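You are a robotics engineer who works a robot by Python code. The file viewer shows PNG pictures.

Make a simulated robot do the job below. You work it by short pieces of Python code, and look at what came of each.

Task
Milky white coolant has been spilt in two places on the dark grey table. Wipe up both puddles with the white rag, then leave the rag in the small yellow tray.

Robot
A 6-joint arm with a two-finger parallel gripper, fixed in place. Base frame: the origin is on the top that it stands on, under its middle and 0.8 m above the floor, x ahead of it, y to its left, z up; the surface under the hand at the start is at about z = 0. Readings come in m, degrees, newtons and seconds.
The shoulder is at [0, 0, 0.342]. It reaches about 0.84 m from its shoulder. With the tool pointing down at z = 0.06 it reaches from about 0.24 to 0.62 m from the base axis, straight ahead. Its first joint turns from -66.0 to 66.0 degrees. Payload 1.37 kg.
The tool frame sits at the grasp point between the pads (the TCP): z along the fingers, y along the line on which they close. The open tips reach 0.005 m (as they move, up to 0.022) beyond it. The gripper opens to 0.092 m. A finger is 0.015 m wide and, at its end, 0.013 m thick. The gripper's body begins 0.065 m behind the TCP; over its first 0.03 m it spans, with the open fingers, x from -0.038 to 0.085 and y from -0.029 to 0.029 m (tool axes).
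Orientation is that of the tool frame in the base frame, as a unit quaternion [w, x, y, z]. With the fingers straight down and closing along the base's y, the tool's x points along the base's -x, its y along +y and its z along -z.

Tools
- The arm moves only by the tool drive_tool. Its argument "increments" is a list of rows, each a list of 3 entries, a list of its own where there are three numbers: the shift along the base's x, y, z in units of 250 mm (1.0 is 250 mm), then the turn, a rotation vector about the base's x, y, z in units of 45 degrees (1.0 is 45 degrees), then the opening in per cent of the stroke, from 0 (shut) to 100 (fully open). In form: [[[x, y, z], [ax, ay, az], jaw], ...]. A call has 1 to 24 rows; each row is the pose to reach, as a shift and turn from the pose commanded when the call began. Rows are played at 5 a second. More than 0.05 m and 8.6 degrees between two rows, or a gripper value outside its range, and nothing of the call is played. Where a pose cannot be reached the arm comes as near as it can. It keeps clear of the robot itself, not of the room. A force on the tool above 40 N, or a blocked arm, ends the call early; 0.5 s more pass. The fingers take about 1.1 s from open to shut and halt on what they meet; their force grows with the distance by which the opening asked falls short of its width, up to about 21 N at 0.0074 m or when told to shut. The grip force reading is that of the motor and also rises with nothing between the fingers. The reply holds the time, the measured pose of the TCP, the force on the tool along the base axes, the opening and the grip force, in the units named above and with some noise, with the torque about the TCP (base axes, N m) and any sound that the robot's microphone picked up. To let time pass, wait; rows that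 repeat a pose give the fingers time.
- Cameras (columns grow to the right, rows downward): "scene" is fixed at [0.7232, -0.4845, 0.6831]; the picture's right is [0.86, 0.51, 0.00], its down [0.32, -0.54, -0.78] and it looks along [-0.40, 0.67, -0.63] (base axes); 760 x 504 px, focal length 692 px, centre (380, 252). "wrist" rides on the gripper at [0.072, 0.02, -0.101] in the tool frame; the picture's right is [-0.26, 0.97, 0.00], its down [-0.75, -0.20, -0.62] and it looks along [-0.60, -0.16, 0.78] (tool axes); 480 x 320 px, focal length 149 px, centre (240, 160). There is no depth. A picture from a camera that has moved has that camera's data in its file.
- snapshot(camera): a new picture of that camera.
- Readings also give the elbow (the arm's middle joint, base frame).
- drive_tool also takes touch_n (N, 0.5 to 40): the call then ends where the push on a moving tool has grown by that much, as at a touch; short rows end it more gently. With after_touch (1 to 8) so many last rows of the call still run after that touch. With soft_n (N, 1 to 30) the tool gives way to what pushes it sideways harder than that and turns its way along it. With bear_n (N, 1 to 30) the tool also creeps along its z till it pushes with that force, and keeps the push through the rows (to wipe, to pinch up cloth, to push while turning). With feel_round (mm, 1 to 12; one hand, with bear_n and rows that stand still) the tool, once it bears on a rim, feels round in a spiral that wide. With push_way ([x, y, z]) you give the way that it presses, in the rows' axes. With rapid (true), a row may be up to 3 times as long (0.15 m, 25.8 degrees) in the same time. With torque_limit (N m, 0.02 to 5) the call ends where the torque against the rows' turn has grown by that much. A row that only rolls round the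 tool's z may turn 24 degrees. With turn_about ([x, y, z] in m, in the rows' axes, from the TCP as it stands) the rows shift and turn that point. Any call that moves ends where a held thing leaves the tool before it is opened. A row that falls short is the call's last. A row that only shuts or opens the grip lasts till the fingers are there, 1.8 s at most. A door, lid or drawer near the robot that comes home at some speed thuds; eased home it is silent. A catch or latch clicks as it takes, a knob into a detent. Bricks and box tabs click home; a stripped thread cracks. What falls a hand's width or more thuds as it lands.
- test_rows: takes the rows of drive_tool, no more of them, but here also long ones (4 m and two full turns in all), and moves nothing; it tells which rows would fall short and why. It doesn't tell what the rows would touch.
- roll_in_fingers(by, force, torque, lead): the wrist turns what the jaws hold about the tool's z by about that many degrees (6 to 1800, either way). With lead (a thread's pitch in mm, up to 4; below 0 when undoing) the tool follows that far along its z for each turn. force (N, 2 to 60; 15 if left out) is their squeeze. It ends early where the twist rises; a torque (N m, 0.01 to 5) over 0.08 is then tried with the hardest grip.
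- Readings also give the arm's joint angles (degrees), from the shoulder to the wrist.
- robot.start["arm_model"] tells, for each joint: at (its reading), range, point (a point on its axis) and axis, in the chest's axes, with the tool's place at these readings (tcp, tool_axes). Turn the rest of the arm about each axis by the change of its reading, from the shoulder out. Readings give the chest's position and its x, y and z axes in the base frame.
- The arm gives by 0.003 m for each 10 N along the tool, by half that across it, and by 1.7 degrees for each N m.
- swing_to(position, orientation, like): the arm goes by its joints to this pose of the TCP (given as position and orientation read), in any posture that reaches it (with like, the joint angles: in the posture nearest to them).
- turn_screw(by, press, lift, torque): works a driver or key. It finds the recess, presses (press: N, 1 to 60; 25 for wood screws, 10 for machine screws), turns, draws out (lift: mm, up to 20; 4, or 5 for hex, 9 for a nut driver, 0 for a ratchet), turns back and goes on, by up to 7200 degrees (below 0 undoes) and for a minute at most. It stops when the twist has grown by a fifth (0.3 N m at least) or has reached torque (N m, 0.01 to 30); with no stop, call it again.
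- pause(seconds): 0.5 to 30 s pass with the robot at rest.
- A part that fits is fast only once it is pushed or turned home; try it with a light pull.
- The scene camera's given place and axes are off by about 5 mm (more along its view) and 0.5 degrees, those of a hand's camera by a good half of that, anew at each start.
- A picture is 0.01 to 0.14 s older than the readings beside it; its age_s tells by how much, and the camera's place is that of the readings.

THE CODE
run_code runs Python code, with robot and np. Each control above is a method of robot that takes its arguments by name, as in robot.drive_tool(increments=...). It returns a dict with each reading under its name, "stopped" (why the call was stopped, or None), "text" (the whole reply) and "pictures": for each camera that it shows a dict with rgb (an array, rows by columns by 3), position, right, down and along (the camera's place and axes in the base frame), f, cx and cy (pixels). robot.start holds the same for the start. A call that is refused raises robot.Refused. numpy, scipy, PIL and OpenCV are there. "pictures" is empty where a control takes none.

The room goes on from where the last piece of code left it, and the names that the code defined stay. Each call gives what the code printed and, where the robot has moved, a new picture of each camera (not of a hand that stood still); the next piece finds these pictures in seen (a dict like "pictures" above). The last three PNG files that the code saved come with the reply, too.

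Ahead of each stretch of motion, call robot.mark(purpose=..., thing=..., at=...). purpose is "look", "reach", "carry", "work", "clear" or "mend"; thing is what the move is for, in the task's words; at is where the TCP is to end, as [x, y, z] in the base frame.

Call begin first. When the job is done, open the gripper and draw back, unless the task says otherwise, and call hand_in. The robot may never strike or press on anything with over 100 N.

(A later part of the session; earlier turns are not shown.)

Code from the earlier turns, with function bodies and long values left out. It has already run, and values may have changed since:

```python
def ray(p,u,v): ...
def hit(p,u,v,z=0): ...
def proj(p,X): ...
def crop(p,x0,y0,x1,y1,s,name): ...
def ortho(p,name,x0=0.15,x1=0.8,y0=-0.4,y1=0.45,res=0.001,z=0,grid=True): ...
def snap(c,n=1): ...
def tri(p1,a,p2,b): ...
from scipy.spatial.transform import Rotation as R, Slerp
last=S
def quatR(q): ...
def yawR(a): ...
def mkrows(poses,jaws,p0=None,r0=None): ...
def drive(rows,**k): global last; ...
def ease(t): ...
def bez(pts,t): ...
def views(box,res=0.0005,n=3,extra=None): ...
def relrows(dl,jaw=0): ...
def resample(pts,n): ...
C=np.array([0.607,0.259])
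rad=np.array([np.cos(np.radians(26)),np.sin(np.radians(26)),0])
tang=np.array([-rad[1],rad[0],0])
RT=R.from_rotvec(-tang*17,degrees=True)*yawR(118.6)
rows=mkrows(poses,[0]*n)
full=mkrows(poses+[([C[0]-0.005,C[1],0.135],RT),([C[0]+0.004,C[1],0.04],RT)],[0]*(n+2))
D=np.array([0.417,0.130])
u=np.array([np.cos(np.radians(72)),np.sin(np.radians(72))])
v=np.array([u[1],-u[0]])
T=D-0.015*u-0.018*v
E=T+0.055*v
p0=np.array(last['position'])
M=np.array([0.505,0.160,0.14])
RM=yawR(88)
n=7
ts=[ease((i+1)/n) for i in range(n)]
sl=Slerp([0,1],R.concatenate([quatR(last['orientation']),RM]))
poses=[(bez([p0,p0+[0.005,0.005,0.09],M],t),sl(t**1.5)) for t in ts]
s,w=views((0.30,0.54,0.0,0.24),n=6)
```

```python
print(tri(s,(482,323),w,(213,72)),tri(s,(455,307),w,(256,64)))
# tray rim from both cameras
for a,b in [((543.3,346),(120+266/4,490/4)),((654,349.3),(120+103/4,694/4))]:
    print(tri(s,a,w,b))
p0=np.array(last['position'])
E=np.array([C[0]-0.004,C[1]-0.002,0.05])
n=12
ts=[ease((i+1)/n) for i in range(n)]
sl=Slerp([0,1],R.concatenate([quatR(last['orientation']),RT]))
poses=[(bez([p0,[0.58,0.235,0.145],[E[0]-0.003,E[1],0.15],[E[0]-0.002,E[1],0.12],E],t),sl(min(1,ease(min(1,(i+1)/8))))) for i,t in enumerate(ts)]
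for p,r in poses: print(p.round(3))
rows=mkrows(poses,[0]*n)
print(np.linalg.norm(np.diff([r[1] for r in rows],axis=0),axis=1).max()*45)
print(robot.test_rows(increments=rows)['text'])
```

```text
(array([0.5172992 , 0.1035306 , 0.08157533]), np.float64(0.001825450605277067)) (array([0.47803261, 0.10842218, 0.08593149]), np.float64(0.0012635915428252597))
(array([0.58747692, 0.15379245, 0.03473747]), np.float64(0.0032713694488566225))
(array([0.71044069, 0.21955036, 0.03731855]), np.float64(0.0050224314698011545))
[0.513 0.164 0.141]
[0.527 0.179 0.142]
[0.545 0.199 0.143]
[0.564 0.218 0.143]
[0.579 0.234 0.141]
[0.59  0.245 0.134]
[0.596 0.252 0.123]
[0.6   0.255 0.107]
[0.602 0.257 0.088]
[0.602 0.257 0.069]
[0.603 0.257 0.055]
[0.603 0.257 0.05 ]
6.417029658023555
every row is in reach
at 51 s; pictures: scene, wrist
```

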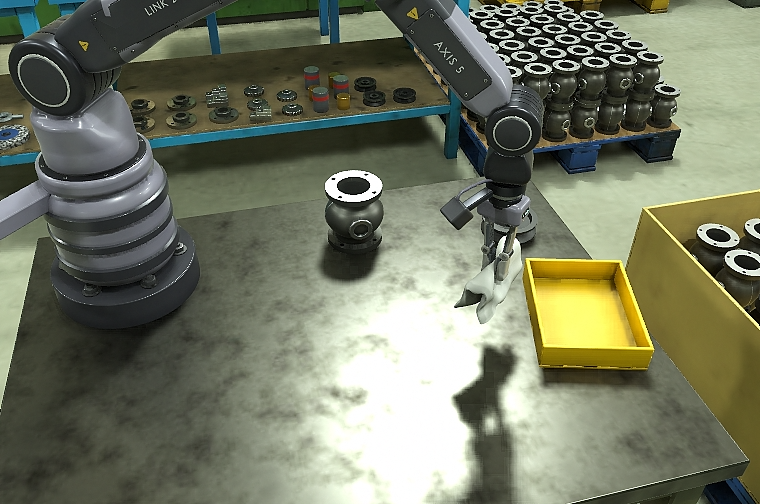

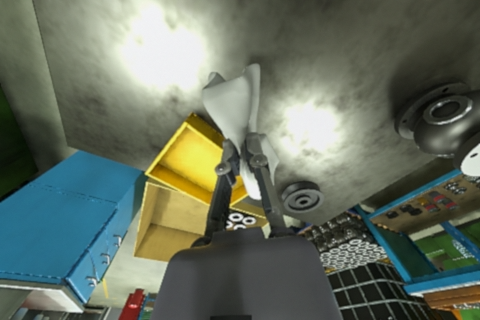

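```python
E=np.array([0.602,0.259,0.045])
poses=[(bez([p0,[0.58,0.237,0.145],[E[0]-0.003,E[1],0.15],[E[0]-0.002,E[1],0.12],E],t),sl(min(1,ease(min(1,(i+1)/8))))) for i,t in enumerate(ts)]
robot.mark(purpose='carry',thing='white rag to the yellow tray',at=E.tolist())
drive(mkrows(poses,[0]*n));
s=snap('scene',3);w=snap('wrist',3)
crop(s,490,220,680,390,5,'a.png');crop(w,100,20,400,260,4,'b.png')
```

```text
time_s: 53.6
position: [0.6011, 0.2606, 0.0436]
orientation: [-0.125, 0.851, -0.502, 0.084]
contact_force: [-0.5, 0.1, 1.0]
torque: [0.03, 0.04, -0.02]
opening: 0.0051
grasp_force: 21.1
joint angles: [-23.3, 79.1, 0.0, 49.2, 1.1, 34.4, -96.4]
elbow: [0.3247, 0.1417, 0.3817]
joints allow a turn about the tool's z of: [270.0, -70.0]
chest position: [-0.0011, 0.0005, 0.3432]
chest axes: [[1.0, 0.0, 0.0], [0.0, 1.0, 0.0], [0.0, 0.0, 1.0]]
at 54 s; pictures: scene, wrist, a.png, b.png
```

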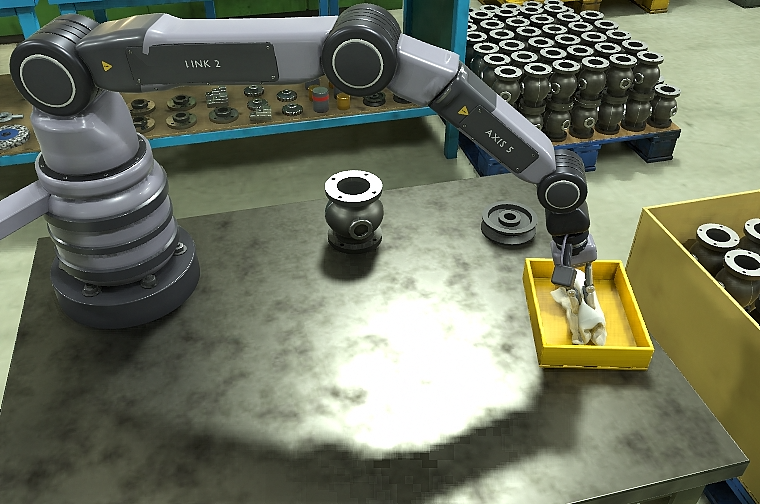

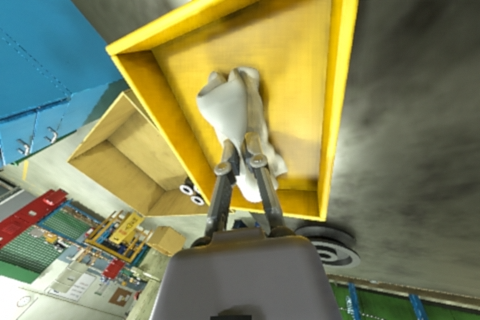

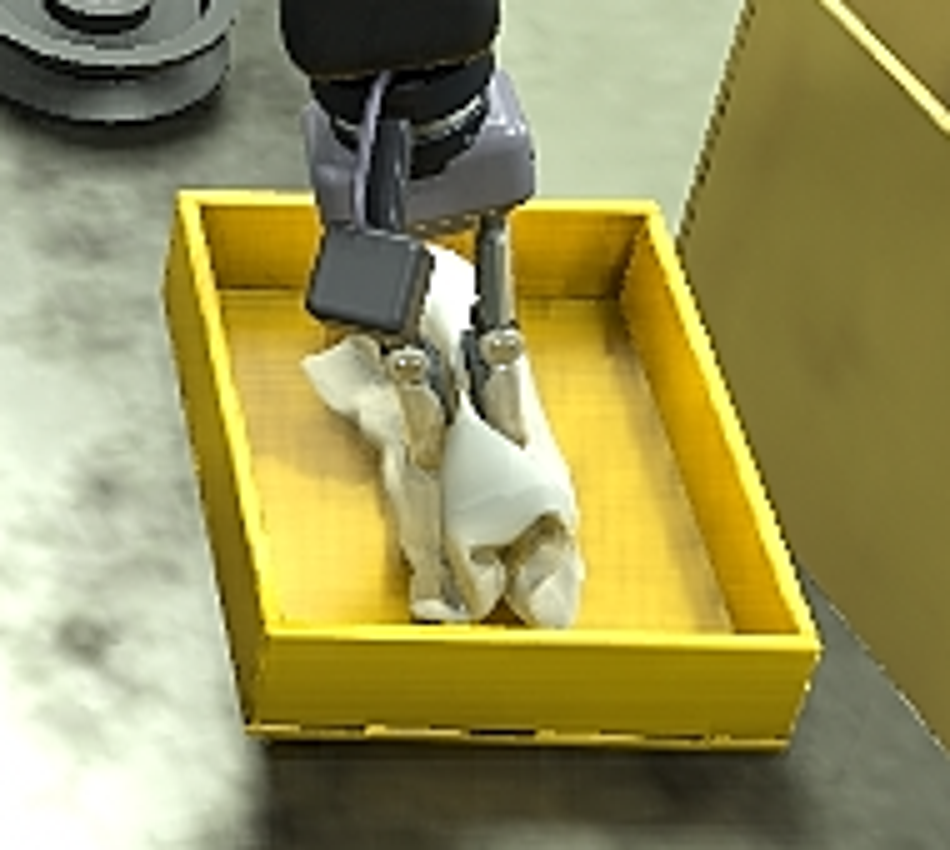

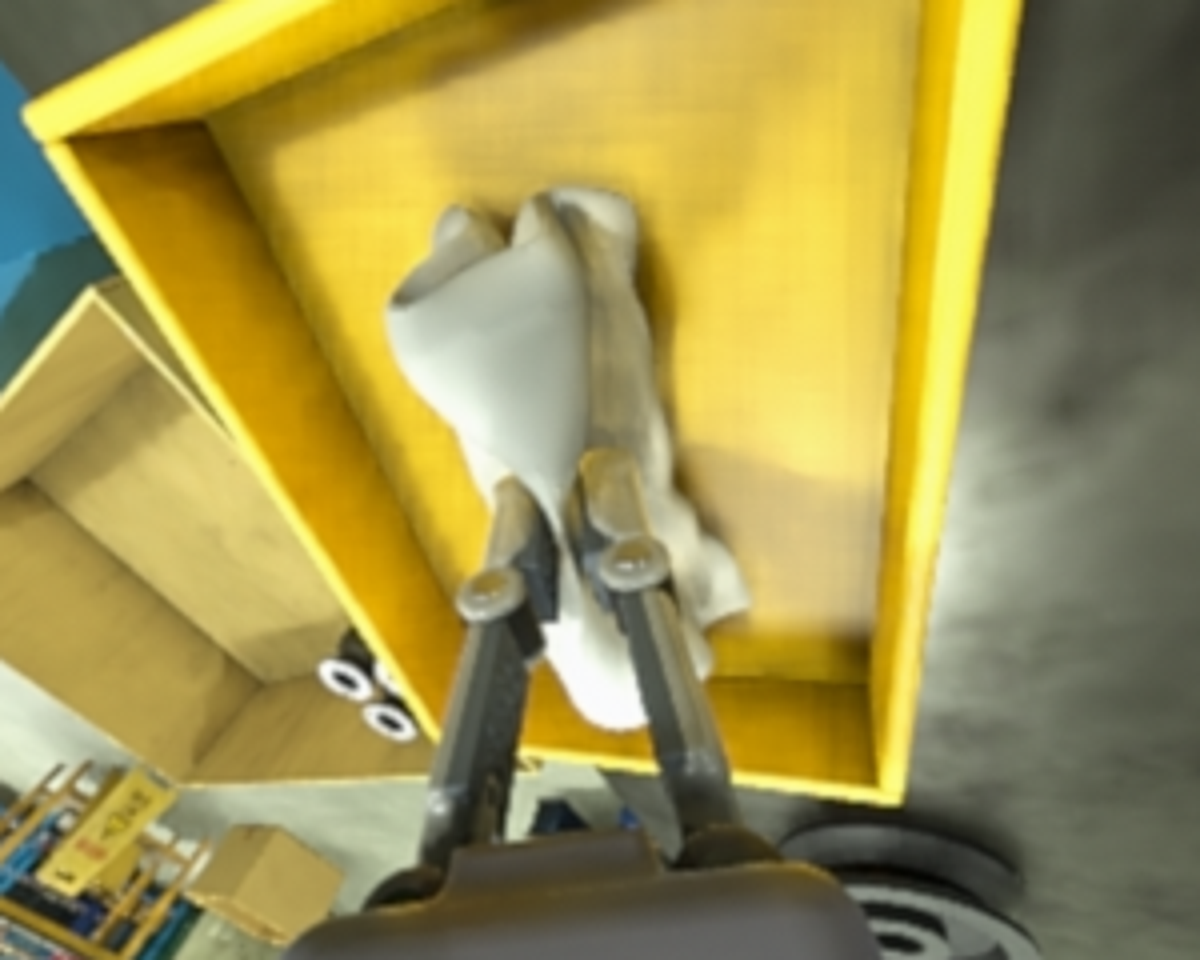

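```python
p0=np.array(last['position']);r0=quatR(last['orientation'])
E=np.array([0.53,0.215,0.19])
n=8
ts=[ease((i+1)/n) for i in range(n)]
poses=[(p0,r0)]+[(bez([p0,p0+[-0.015,-0.007,0.08],E],t),r0) for t in ts]
jaws=[52]+[52,52,55,70,85,100,100,100]
robot.mark(purpose='clear',thing='white rag in the yellow tray',at=E.tolist())
drive(mkrows(poses,jaws));
s=snap('scene',6);w=snap('wrist',4)
crop(s,490,220,680,390,5,'a.png');crop(w,0,0,480,260,3,'b.png');crop(s,230,260,550,504,4,'c.png')
```

```text
time_s: 56.4
position: [0.5285, 0.2159, 0.1907]
orientation: [-0.125, 0.851, -0.502, 0.084]
contact_force: [0.2, -0.6, 0.4]
torque: [-0.02, -0.03, 0.0]
opening: 0.092
grasp_force: 0.1
joint angles: [-21.9, 49.4, 0.0, 85.1, 2.2, 28.2, -98.7]
elbow: [0.2719, 0.1103, 0.5513]
joints allow a turn about the tool's z of: [270.0, -70.0]
chest position: [-0.0011, 0.0005, 0.3432]
chest axes: [[1.0, 0.0, 0.0], [0.0, 1.0, 0.0], [0.0, 0.0, 1.0]]
at 56 s; pictures: scene, wrist, a.png, b.png, c.png
```

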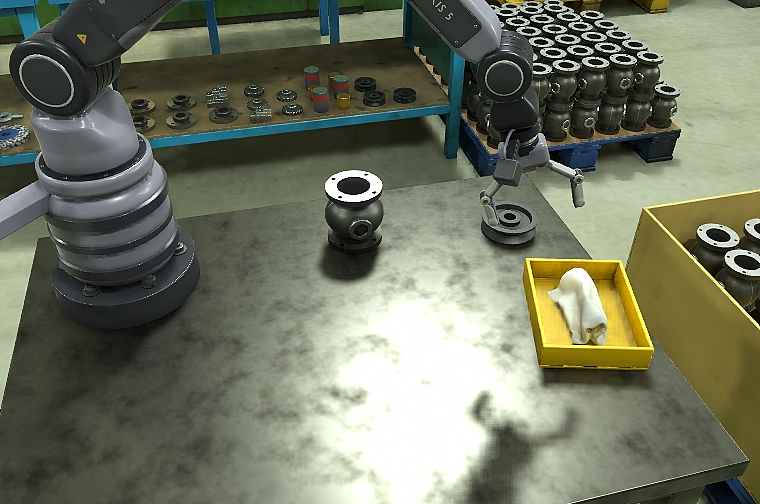

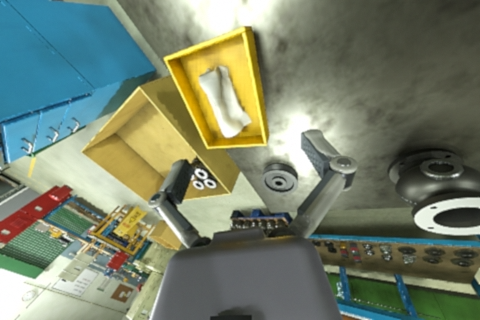

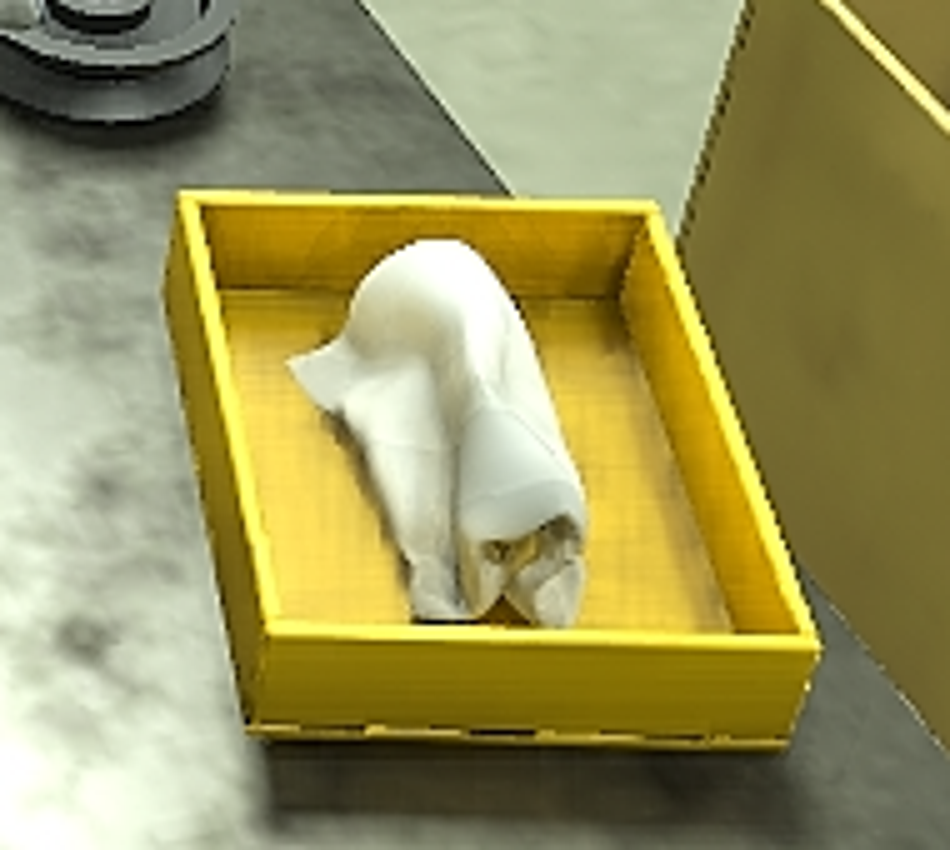

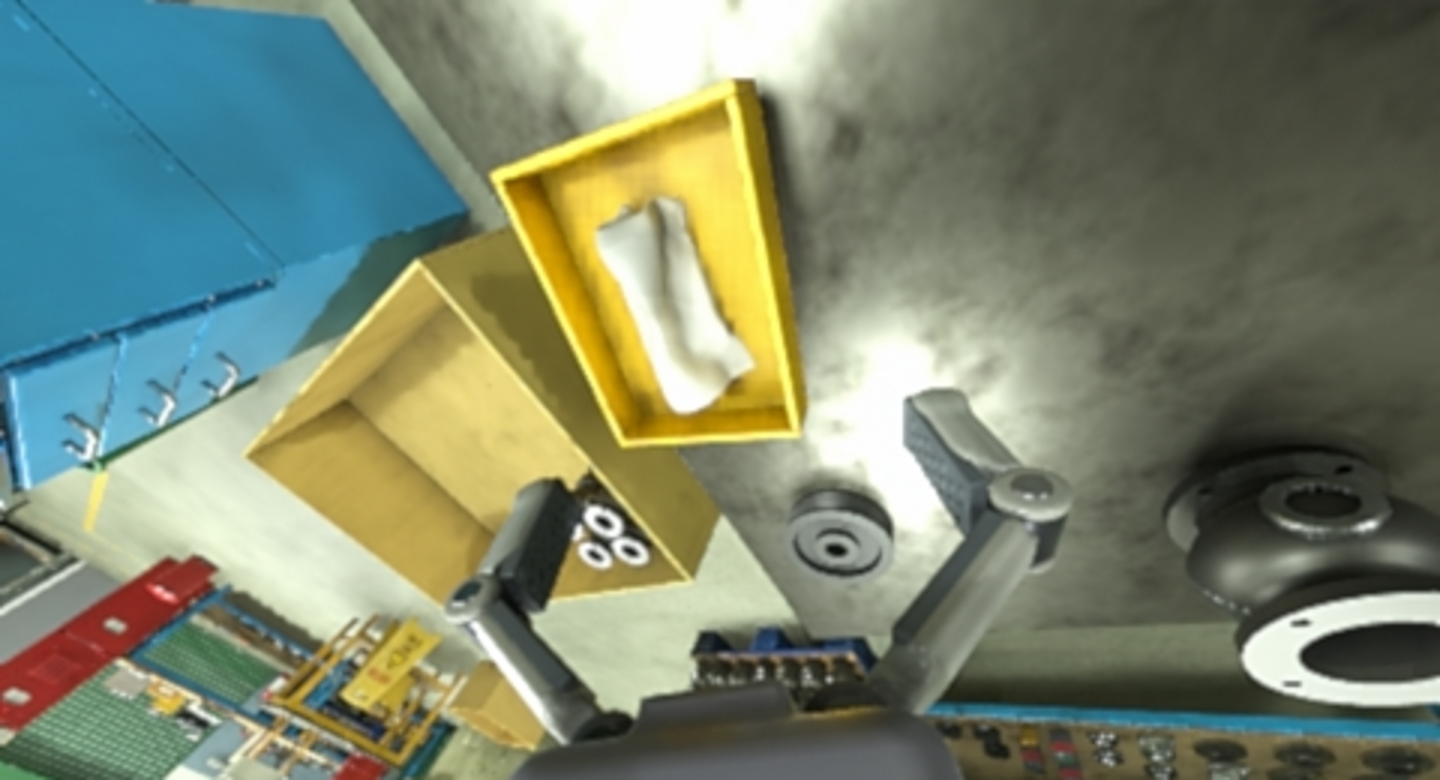

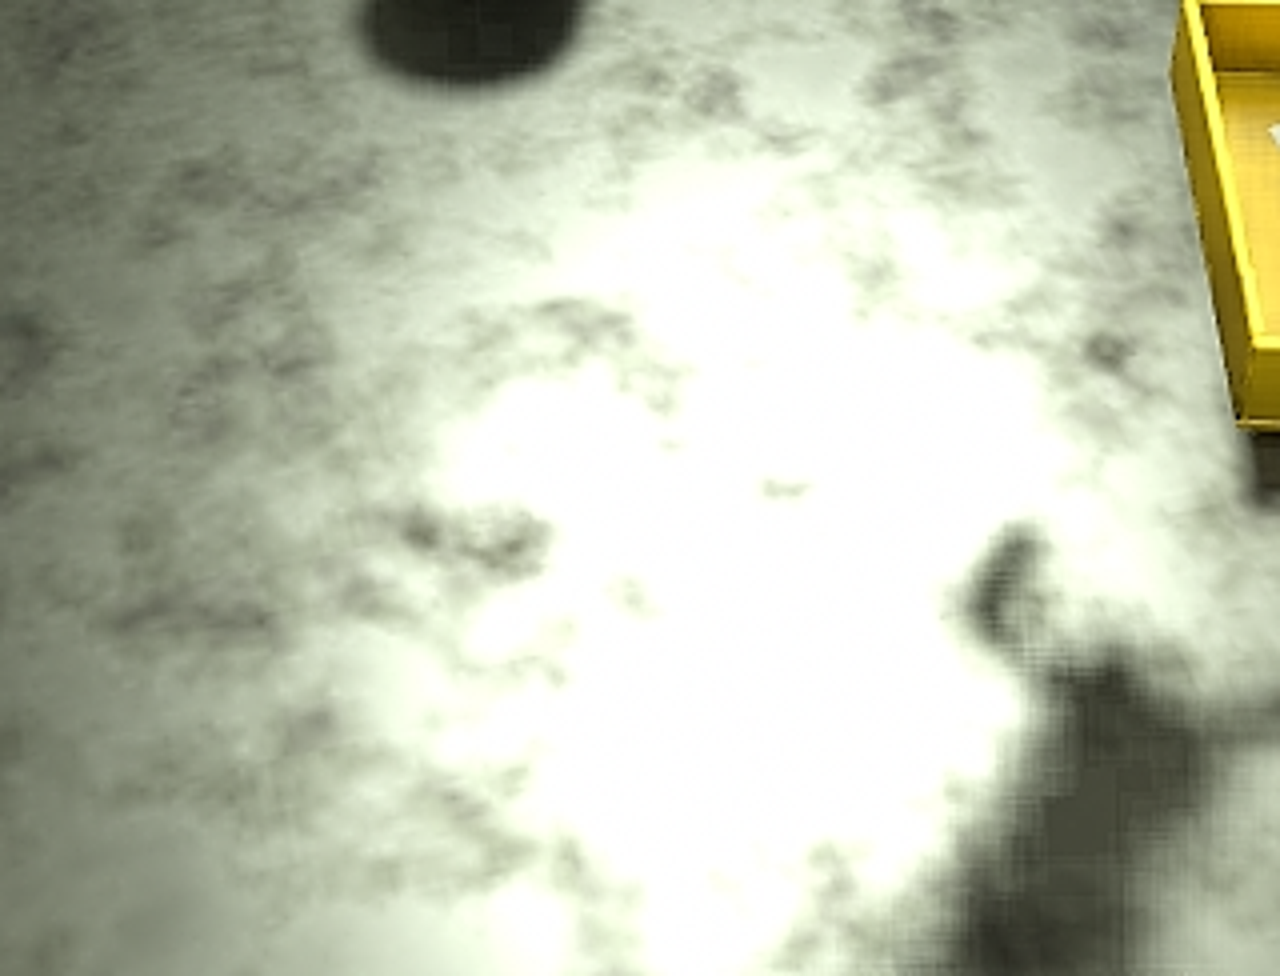

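Request:
hand_in()

```text
Handed in.
```

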